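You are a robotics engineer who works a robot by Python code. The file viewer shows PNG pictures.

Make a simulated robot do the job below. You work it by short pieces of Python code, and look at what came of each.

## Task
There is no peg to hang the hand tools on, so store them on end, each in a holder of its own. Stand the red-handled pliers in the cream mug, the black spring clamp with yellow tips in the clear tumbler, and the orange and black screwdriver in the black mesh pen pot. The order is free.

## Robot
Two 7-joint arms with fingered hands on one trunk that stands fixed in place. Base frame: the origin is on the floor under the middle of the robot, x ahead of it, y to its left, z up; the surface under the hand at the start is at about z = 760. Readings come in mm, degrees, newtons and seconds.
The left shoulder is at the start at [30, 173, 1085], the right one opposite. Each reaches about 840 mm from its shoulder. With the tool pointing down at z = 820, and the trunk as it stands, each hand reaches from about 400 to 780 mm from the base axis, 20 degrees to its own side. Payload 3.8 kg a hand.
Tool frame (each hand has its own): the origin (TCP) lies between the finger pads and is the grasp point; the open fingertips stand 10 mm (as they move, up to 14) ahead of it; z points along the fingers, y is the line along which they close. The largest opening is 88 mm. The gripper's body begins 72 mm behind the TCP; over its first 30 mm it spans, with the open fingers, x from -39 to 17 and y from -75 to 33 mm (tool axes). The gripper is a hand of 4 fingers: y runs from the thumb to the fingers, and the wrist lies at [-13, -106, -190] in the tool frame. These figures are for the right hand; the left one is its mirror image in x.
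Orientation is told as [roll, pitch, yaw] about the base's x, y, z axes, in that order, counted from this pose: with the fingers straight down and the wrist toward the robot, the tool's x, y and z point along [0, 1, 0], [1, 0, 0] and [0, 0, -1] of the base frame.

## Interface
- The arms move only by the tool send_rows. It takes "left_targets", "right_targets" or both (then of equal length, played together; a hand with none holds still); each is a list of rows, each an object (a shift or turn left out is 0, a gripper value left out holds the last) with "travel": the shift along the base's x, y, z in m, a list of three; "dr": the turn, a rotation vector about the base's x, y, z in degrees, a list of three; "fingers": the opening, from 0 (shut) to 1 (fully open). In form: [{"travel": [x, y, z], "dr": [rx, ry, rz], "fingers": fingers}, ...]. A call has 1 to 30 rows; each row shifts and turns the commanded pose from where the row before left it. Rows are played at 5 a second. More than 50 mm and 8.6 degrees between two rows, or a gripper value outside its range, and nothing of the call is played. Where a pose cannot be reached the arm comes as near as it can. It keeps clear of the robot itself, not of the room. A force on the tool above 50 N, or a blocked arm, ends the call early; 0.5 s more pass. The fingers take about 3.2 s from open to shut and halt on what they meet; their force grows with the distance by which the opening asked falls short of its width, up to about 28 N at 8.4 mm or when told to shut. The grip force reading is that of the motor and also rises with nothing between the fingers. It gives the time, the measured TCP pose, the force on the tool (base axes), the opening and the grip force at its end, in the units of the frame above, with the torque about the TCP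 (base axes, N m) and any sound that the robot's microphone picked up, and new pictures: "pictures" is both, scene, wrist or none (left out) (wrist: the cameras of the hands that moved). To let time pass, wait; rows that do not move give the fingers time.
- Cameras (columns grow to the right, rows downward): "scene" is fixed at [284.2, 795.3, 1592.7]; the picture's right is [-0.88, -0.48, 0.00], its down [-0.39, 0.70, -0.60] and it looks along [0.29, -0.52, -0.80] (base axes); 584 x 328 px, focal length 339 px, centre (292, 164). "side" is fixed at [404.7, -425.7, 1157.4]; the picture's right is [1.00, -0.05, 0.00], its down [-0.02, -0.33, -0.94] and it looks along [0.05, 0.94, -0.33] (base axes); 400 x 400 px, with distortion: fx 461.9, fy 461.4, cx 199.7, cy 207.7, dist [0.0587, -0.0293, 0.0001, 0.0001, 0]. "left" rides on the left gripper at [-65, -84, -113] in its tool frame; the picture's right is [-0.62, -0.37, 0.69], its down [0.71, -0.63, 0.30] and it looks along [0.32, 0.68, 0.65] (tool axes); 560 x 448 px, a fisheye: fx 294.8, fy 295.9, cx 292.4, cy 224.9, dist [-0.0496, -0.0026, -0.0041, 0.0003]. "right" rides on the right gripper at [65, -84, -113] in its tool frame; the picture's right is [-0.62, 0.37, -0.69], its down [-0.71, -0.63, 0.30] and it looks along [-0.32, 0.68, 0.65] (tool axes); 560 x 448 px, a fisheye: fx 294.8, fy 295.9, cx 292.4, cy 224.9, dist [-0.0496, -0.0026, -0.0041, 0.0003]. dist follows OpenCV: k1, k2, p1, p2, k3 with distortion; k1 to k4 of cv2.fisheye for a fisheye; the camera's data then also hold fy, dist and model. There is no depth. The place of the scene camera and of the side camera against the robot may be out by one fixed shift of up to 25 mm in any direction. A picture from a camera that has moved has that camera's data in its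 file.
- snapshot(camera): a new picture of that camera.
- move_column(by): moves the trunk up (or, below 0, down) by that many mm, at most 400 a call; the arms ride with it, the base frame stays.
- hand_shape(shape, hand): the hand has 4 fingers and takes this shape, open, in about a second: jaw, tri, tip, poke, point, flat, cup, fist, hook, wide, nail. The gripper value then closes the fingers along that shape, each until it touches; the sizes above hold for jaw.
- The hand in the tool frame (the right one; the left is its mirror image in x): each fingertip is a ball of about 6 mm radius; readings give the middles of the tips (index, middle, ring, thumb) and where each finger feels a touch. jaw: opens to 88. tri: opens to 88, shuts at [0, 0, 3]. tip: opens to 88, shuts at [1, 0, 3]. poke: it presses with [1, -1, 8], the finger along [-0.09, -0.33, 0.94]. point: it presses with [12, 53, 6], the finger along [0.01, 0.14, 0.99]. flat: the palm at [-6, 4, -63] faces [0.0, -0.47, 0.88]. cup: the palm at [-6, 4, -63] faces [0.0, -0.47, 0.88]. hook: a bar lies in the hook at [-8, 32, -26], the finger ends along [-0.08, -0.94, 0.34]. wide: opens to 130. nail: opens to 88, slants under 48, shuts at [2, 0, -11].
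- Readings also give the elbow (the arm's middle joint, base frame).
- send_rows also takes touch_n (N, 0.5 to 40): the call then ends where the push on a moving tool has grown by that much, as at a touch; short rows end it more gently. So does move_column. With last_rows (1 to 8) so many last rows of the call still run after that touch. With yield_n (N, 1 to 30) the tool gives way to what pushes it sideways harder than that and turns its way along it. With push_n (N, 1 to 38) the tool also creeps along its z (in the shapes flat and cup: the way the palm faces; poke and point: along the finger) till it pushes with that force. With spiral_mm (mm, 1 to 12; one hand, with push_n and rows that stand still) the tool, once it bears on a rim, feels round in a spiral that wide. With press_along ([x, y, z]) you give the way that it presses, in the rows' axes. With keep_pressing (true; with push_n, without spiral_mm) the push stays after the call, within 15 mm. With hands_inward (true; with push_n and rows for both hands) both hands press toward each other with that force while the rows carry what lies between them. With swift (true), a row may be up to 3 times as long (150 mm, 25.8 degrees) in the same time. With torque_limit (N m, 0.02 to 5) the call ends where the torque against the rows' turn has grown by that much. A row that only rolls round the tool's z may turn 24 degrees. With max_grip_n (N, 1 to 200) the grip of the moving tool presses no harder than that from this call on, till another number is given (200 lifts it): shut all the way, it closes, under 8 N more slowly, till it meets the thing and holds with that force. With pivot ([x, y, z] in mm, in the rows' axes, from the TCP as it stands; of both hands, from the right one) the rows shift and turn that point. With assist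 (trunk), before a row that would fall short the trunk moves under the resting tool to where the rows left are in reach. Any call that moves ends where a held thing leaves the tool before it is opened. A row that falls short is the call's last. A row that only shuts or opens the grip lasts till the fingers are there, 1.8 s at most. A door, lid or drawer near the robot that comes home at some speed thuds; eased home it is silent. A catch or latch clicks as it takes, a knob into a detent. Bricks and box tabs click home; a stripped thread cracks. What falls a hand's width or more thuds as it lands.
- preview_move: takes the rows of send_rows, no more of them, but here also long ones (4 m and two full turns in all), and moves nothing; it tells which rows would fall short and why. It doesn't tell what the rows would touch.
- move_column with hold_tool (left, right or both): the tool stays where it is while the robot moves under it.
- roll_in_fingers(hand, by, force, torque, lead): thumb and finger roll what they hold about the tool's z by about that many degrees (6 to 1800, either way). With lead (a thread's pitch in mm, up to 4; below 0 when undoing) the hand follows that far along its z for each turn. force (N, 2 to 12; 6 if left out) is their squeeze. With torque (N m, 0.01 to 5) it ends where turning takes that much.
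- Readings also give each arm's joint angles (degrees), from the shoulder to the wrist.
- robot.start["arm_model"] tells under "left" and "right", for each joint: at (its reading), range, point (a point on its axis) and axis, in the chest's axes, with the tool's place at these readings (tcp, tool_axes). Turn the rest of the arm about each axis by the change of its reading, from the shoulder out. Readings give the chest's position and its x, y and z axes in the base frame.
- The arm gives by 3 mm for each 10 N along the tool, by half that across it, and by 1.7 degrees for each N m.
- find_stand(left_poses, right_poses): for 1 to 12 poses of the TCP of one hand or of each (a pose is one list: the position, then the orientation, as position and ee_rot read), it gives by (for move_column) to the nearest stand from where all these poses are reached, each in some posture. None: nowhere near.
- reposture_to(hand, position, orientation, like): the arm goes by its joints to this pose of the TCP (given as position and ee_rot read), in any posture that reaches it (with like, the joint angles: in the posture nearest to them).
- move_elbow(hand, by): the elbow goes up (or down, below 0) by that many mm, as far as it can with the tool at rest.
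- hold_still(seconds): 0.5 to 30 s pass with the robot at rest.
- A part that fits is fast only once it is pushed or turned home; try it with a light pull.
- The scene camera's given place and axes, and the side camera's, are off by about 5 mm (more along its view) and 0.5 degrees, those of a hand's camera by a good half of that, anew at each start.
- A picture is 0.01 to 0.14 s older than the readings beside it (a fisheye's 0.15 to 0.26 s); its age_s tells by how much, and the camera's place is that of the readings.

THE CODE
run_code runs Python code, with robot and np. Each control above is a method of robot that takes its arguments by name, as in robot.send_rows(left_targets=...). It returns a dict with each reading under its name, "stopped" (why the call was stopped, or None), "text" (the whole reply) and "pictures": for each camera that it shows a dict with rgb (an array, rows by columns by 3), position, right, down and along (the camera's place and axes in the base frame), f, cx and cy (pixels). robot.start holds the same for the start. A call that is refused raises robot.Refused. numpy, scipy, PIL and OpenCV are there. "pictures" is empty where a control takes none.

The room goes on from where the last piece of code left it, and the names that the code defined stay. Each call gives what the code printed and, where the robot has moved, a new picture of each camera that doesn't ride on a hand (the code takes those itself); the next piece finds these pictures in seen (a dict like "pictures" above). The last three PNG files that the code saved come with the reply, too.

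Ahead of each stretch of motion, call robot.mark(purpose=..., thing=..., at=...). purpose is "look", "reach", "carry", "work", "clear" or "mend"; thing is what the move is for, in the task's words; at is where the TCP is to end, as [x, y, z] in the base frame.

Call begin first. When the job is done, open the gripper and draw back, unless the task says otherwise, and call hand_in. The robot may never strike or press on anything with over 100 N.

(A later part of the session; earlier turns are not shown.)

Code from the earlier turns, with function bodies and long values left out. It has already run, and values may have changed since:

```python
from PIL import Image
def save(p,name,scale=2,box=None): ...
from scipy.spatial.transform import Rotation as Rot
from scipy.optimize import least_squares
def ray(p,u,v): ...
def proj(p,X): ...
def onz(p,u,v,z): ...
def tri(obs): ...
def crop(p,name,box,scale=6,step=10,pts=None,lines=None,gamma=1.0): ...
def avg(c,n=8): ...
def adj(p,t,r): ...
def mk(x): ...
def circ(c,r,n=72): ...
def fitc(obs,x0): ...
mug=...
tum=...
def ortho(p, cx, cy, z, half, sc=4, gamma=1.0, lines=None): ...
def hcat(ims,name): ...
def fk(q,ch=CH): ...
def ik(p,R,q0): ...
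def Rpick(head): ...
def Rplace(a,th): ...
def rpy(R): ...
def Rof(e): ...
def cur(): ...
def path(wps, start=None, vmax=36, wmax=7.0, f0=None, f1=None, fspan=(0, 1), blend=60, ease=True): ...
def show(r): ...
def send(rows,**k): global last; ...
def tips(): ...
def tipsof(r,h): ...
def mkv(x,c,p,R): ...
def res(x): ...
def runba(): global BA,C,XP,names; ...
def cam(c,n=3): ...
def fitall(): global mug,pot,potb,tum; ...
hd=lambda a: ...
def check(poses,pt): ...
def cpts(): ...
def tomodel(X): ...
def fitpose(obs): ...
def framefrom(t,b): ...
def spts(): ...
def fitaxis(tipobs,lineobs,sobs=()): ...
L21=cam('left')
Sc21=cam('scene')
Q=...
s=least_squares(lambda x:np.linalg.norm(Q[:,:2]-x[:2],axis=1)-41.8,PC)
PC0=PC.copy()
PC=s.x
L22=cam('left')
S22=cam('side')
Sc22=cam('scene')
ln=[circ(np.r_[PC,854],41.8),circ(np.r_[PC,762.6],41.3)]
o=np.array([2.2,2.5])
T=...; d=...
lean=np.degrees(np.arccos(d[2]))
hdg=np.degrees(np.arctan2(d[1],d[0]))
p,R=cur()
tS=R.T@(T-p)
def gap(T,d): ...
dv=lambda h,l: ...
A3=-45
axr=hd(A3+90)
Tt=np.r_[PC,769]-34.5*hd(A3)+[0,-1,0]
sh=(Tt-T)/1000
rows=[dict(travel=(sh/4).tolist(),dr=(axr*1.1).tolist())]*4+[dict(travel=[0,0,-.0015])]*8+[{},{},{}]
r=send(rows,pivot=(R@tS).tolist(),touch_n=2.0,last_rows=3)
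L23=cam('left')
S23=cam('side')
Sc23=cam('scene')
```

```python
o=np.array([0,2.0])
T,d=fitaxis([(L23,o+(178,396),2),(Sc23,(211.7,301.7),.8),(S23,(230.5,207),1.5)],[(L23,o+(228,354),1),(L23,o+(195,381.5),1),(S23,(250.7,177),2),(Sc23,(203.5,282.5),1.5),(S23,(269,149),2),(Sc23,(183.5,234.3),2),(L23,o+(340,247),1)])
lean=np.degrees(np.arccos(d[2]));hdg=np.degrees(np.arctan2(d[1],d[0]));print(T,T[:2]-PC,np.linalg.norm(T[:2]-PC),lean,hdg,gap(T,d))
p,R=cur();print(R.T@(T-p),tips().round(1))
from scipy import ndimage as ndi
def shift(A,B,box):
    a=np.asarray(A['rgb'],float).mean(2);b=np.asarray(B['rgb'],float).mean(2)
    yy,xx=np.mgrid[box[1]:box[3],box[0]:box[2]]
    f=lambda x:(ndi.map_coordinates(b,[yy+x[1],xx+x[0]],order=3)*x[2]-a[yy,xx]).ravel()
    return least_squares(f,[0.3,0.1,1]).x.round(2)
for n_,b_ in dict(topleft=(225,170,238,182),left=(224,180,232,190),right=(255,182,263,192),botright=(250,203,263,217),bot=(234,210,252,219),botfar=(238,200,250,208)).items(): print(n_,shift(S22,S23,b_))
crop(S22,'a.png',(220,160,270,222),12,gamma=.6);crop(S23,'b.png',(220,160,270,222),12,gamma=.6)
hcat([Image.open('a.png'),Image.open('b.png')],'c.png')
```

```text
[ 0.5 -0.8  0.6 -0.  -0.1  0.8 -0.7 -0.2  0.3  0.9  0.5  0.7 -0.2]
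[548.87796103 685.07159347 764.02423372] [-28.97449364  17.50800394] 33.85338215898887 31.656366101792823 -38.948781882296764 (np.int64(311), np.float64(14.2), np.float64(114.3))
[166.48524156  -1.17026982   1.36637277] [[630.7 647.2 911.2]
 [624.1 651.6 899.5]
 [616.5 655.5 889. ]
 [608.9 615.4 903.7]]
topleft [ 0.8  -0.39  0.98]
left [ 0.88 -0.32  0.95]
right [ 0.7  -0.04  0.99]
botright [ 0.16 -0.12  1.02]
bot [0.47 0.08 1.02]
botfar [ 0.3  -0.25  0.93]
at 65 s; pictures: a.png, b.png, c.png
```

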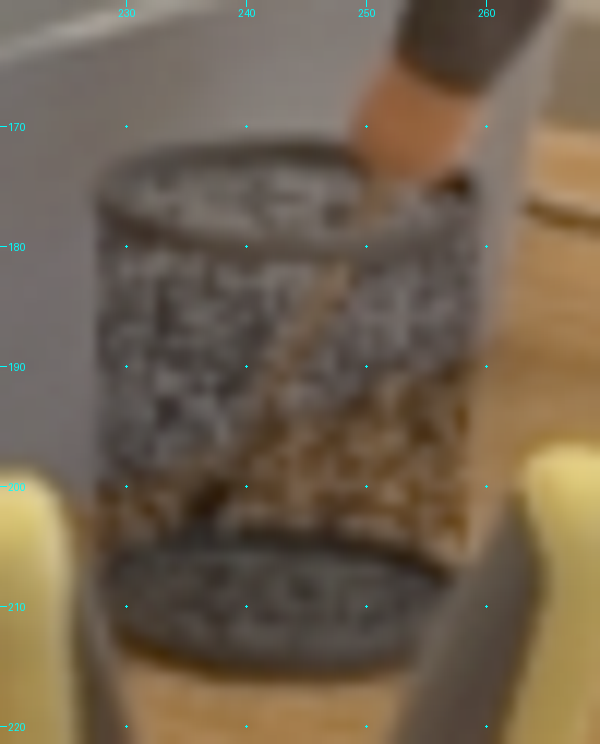

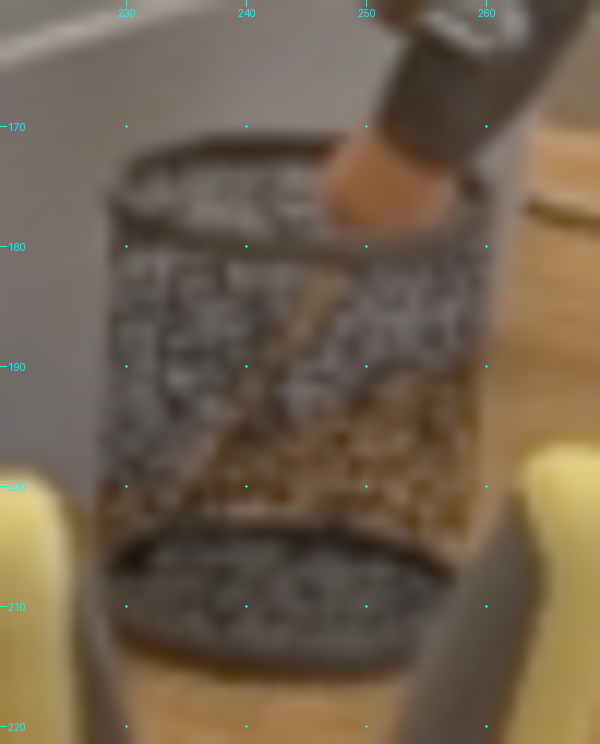

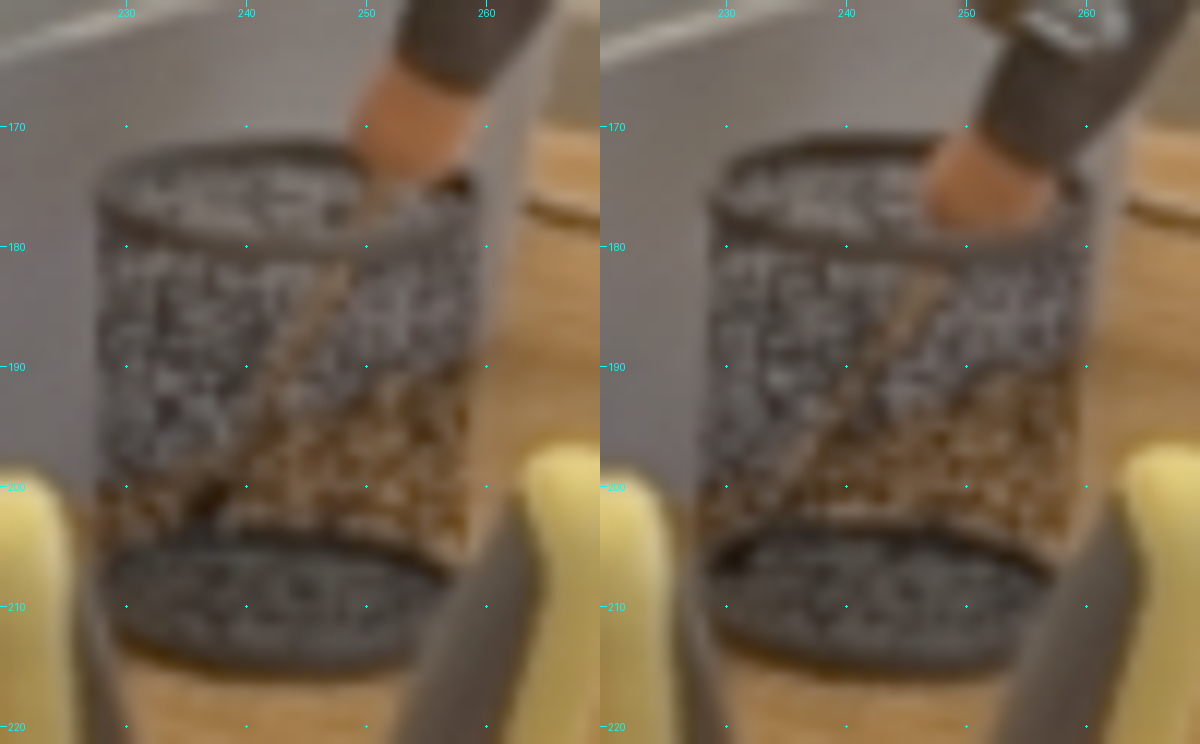

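```python
p,R=cur();tS=R.T@(T-p);Rhs=framefrom(tS,tS+R.T@d*160)
piv=np.r_[PC,760]+41*hd(-50)
robot.mark(purpose='carry',thing='orange and black screwdriver',at=(p-4*hd(-50)).tolist())
r=send([dict(dr=(-0.8*hd(40)).tolist())]*2+[{},{}],pivot=(piv-p).tolist())
S24=cam('side');Sc24=cam('scene')
for n_,b_ in dict(topleft=(225,170,238,182),left=(224,180,232,190),right=(255,182,263,192),botright=(250,203,263,217),bot=(234,210,252,219),botfar=(238,200,250,208)).items(): print(n_,shift(S22,S24,b_))
crop(S24,'b.png',(220,160,270,222),12,gamma=.6)
crop(Sc24,'sc.png',(140,205,260,315),8,pts=spts(),lines=ln)
```

```text
time: 66.0
left_position: [616.7, 636.9, 905.7]
left_ee_rot: [-60.0, -4.1, 60.4]
left_wrist_force: [0.1, 1.0, 1.5]
left_mean force: [-0.28, -0.21, 1.01]
left_torque: [0.02, -0.03, -0.02]
left_opening: 22.4
left_finger_force: 27.7
left_shape: jaw
left_fingertips: [[-5.0, 18.2, 2.9], [9.1, 17.8, 2.1], [22.5, 16.6, 0.2], [-0.9, -20.7, 2.4]]
left_touch: [[-5.6, 15.4, 3.5], [8.9, 15.4, 3.4], [22.1, 14.6, 0.7], [-1.0, -17.7, 1.4]]
left_joint angles: [59.7, 64.7, 26.4, 45.3, 64.5, 20.7, -47.7]
left_elbow: [198.0, 452.8, 1099.1]
left joints allow a turn about the tool's z of: [20.0, -50.0]
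chest position: [-1.0, 0.3, 1084.6]
topleft [0.17 0.08 1.  ]
left [0.14 0.28 0.98]
right [0.21 0.09 1.  ]
botright [0.02 0.06 1.01]
bot [0.29 0.24 0.99]
botfar [0.25 0.15 0.94]
at 66 s; pictures: scene, side, b.png, sc.png
```

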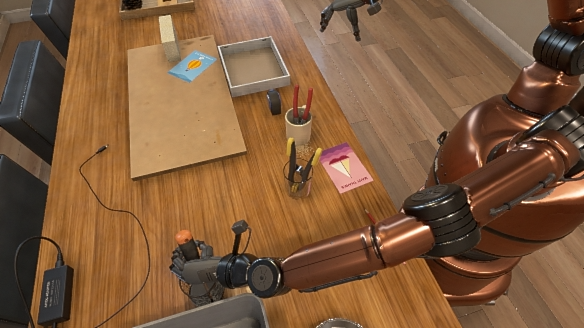

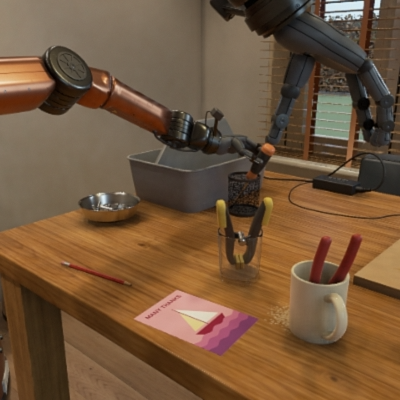

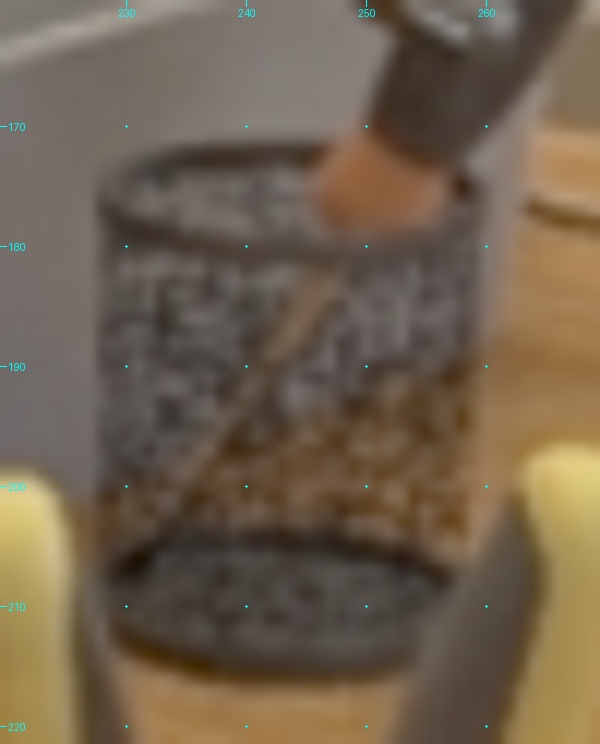

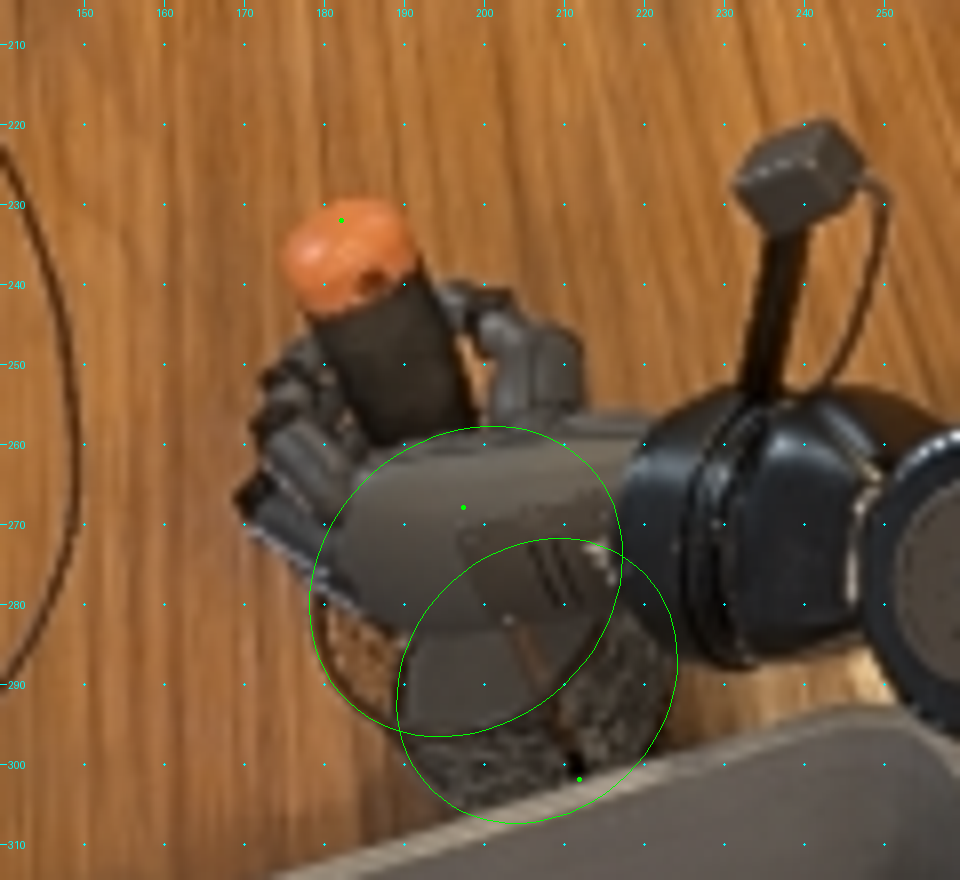

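```python
p,R=cur()
F3=p-70*R[:,2]+[-25,-25,75]
robot.mark(purpose='clear',thing='orange and black screwdriver',at=F3.tolist())
r=send([dict(fingers=0.66)])
L25=cam('left');S25=cam('side');Sc25=cam('scene')
crop(L25,'l.png',(110,180,400,448),4,20,pts=spts(),lines=ln,gamma=.7)
crop(S25,'s.png',(210,130,300,225),10,pts=spts(),gamma=.7)
crop(Sc25,'sc.png',(140,205,260,315),8,pts=spts(),lines=ln)
```

```text
time: 67.4
left_position: [615.3, 637.3, 905.4]
left_ee_rot: [-60.0, -4.1, 60.4]
left_wrist_force: [0.5, 0.0, 0.3]
left_mean force: [0.19, -0.07, 0.58]
left_torque: [-0.04, 0.01, 0.01]
left_opening: 58.2
left_finger_force: 0.0
left_shape: jaw
left_fingertips: [[-4.9, 35.0, 2.8], [9.9, 35.2, 2.1], [22.8, 35.3, -0.3], [-0.9, -35.9, 2.3]]
left_joint angles: [60.1, 64.5, 26.9, 46.1, 64.8, 20.5, -48.5]
left_elbow: [198.5, 452.0, 1103.2]
left joints allow a turn about the tool's z of: [20.0, -50.0]
chest position: [-0.9, 0.4, 1084.6]
at 67 s; pictures: scene, side, l.png, s.png, sc.png
```

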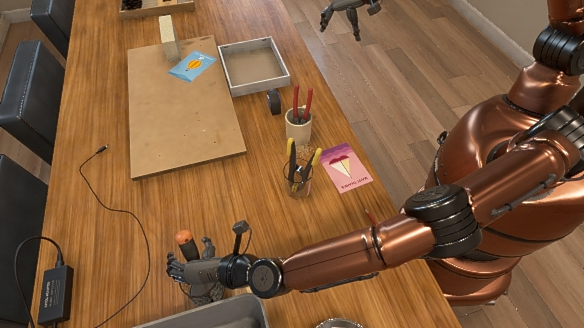

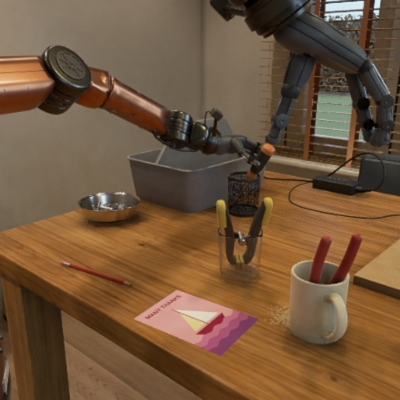

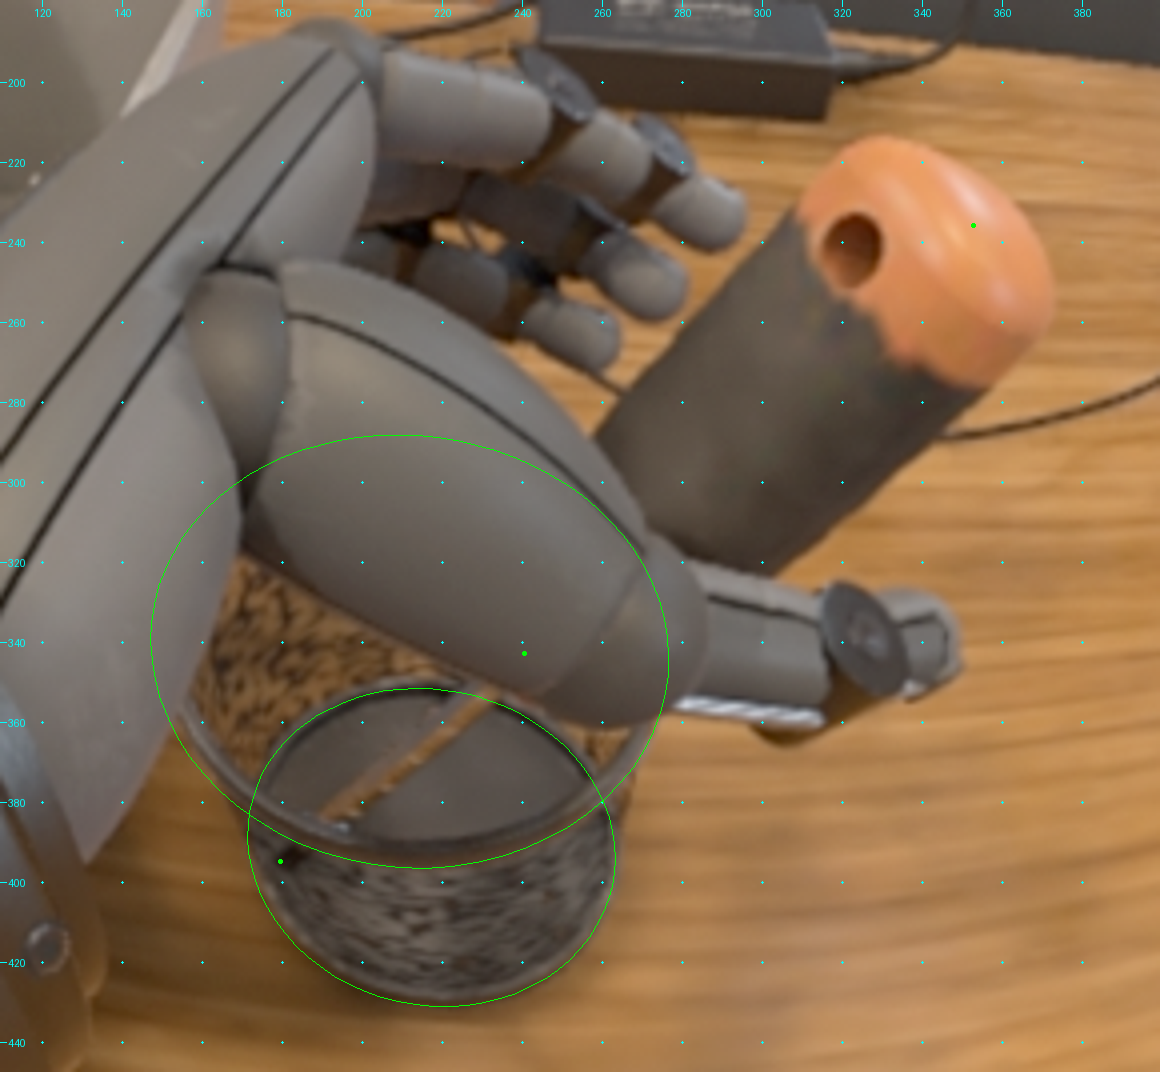

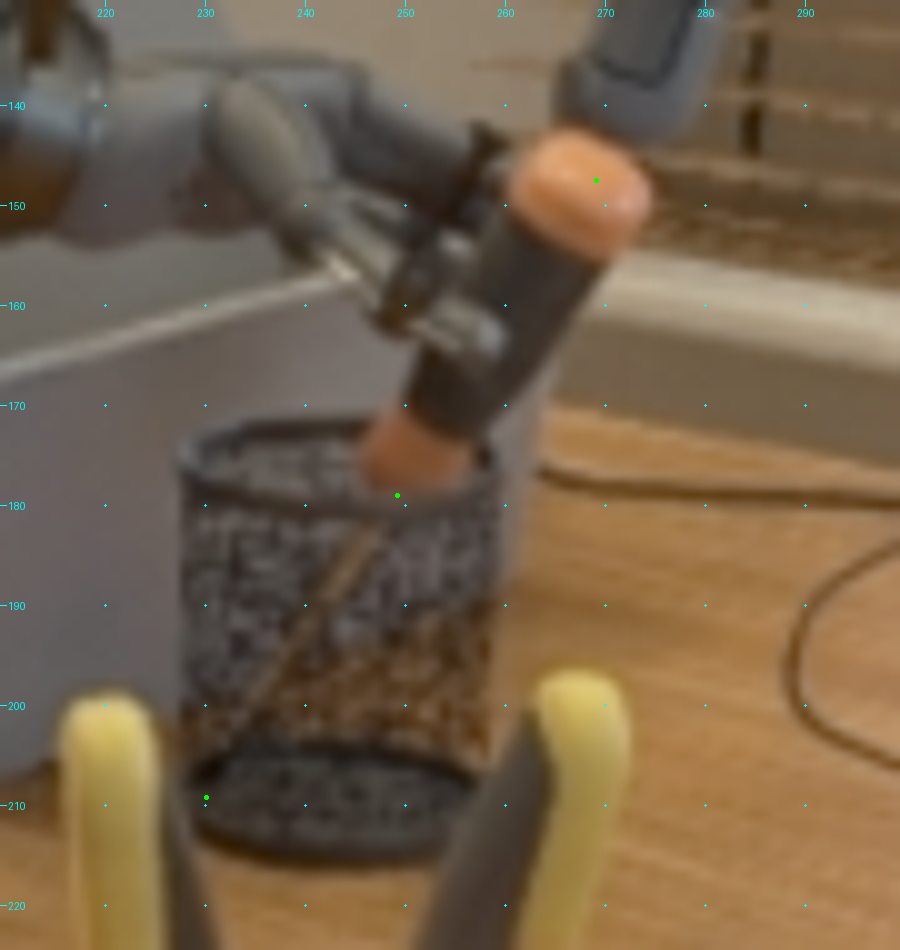

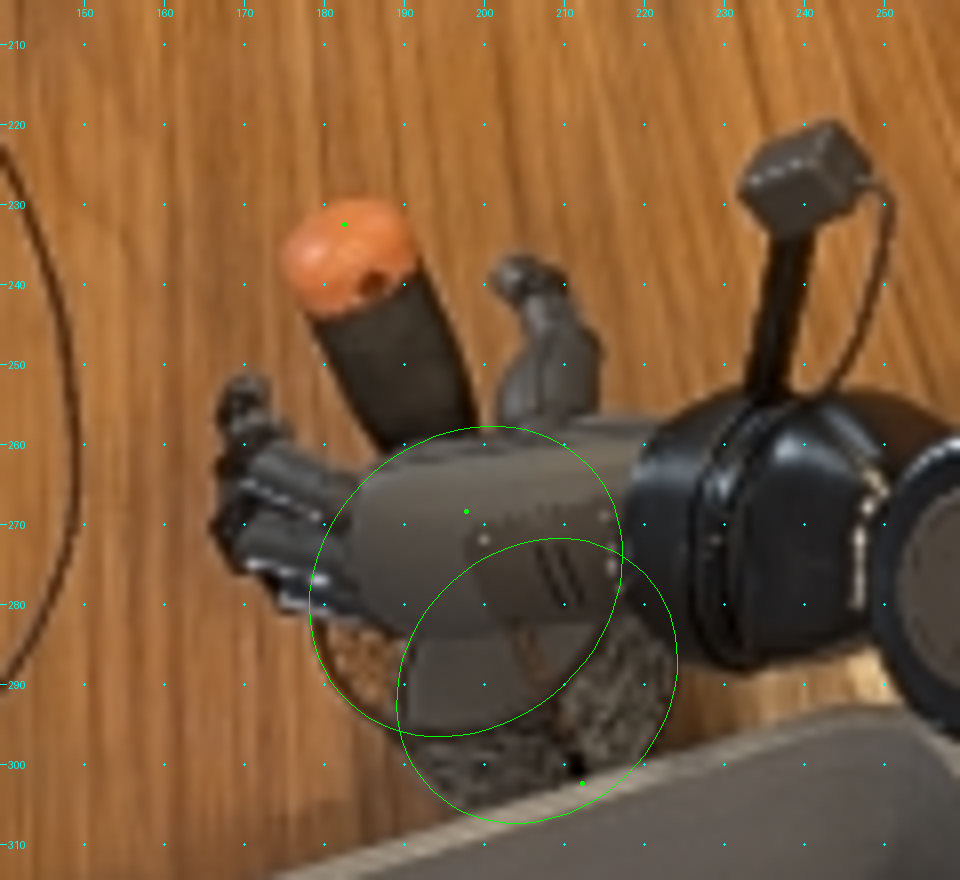

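```python
p,R=cur()
F3=np.array([520,590,1050.])
rows,poses=path([(p-45*R[:,2]+[0,0,25],R),(F3,R)],vmax=26,blend=25,f1=1.0)
check(poses,np.array([23,45,0]))
pv=robot.preview_move(left_targets=rows)['text'];print(pv)
if pv.startswith('every row'):
    robot.mark(purpose='clear',thing='orange and black screwdriver',at=F3.tolist())
    r=send(rows)
    L26=cam('left');S26=cam('side');Sc26=cam('scene');R26=cam('right')
    lns=[circ(mug[0][:3],mug[0][3]),circ(tum[0][:3],tum[0][3]),circ(np.r_[PC0,854],41.8)]
    crop(S26,'s.png',(50,110,400,370),4,20,lines=lns,gamma=.8)
    crop(L26,'l.png',(0,0,560,448),2,20)
    crop(R26,'r.png',(0,30,260,340),3,20,lines=lns[:1])
```

```text
[611. 640. 912.] tip [624. 686. 895.] wr [407. 627. 988.] el [ 193.  452. 1105.] [ 60.  64.  26.  46.  64.  21. -47.] 0.0
[602. 644. 924.] tip [615. 690. 907.] wr [ 398.  631. 1000.] el [ 185.  456. 1117.] [ 61.  61.  26.  49.  65.  21. -47.] 0.0
[588. 650. 943.] tip [601. 696. 926.] wr [ 385.  637. 1019.] el [ 173.  459. 1136.] [ 63.  58.  26.  52.  65.  22. -47.] 0.0
[576. 648. 961.] tip [589. 694. 944.] wr [ 372.  635. 1037.] el [ 159.  462. 1156.] [ 66.  54.  29.  58.  66.  21. -49.] 0.0
[564. 638. 979.] tip [577. 684. 962.] wr [ 361.  625. 1055.] el [ 140.  463. 1178.] [ 69.  49.  33.  65.  69.  19. -53.] 0.0
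[553. 626. 997.] tip [566. 672. 980.] wr [ 350.  613. 1073.] el [ 123.  463. 1198.] [ 73.  46.  37.  72.  73.  16. -58.] 0.0
[ 542.  614. 1014.] tip [555. 660. 998.] wr [ 339.  601. 1091.] el [ 106.  460. 1216.] [ 77.  42.  41.  78.  77.  15. -62.] 0.0
[ 531.  602. 1032.] tip [ 544.  648. 1016.] wr [ 328.  589. 1108.] el [  91.  454. 1234.] [ 80.  38.  44.  83.  81.  14. -65.] 0.0
[ 524.  594. 1044.] tip [ 537.  640. 1027.] wr [ 320.  581. 1120.] el [  82.  449. 1247.] [ 82.  36.  46.  86.  83.  13. -67.] 0.0
[ 520.  590. 1050.] tip [ 533.  636. 1033.] wr [ 317.  577. 1126.] el [  78.  447. 1253.] [ 83.  35.  47.  87.  85.  13. -68.] 0.0
every row is in reach
left fingertips at the last pose, as now bent (base frame): [[542.0, 617.0, 1055.0], [536.0, 621.0, 1042.0], [528.0, 626.0, 1032.0], [504.0, 557.0, 1046.0]]
time: 69.9
left_position: [519.5, 589.6, 1049.8]
left_ee_rot: [-59.9, -4.0, 60.5]
left_wrist_force: [0.4, 1.0, -0.4]
left_torque: [0.01, -0.02, 0.0]
left_opening: 87.0
left_finger_force: 0.1
left_shape: jaw
left_fingertips: [[-5.0, 48.0, 3.0], [8.6, 48.8, 3.3], [23.2, 49.8, 0.1], [0.3, -50.5, 0.7]]
left_joint angles: [84.8, 35.2, 49.5, 87.9, 83.9, 12.2, -68.0]
left_elbow: [77.3, 446.7, 1251.7]
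left joints allow a turn about the tool's z of: [90.0, 0.0]
chest position: [-0.9, 0.5, 1084.6]
at 70 s; pictures: scene, side, s.png, l.png, r.png
```

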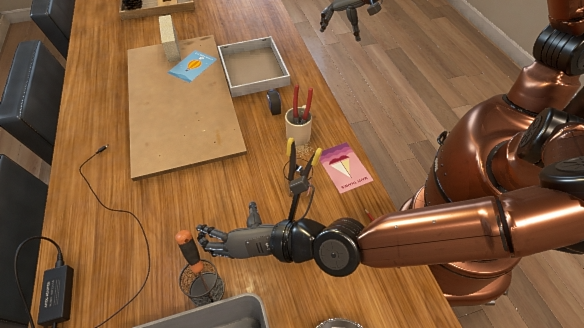

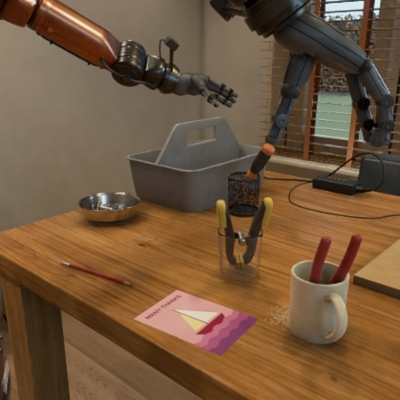

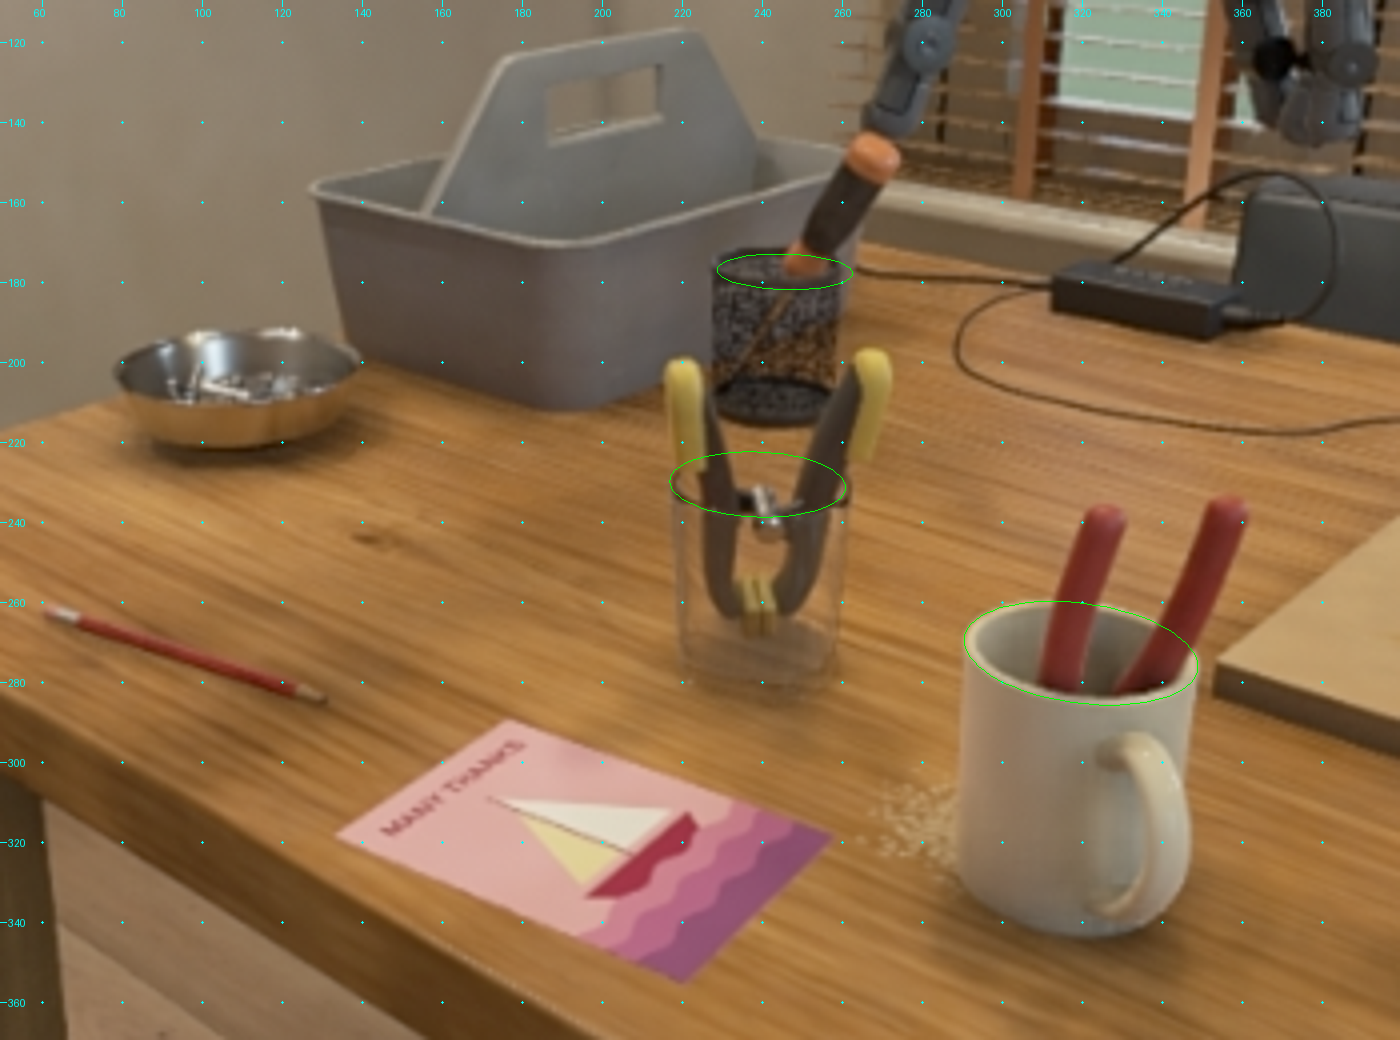

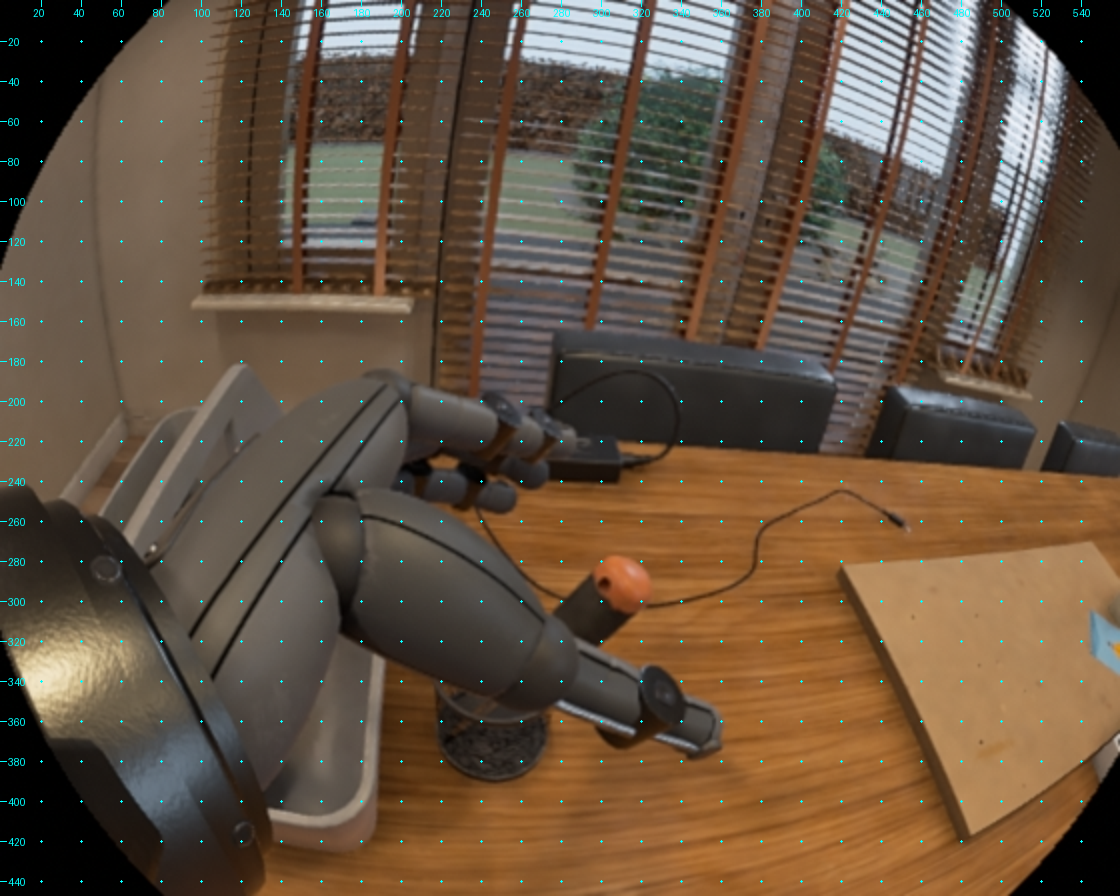

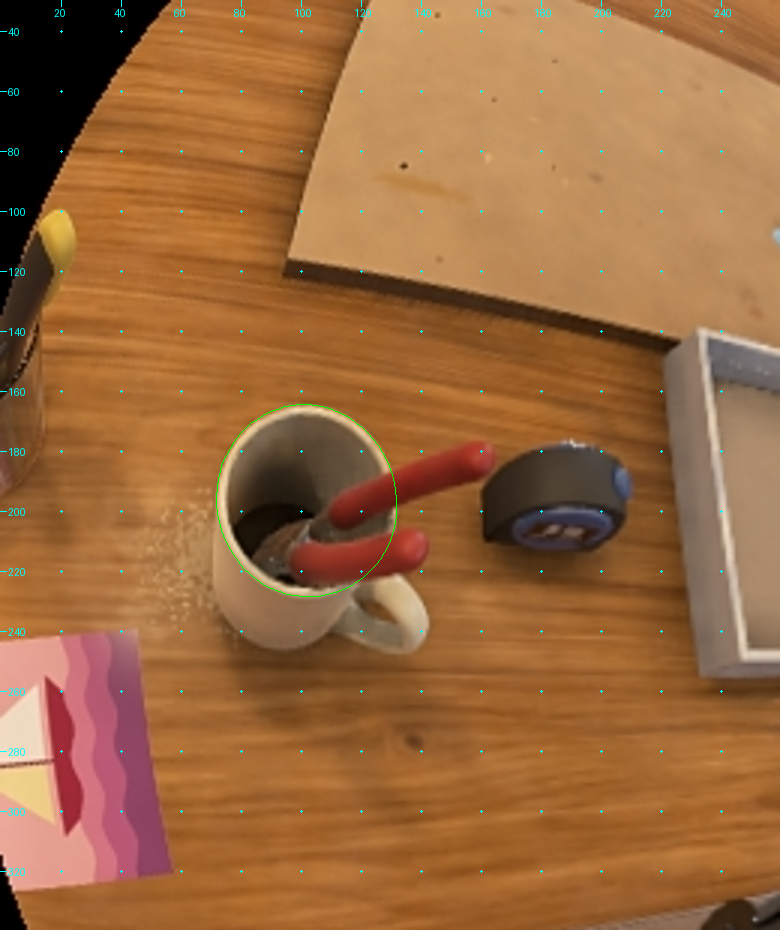

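Request:
hand_in()

```text
Handed in.
```

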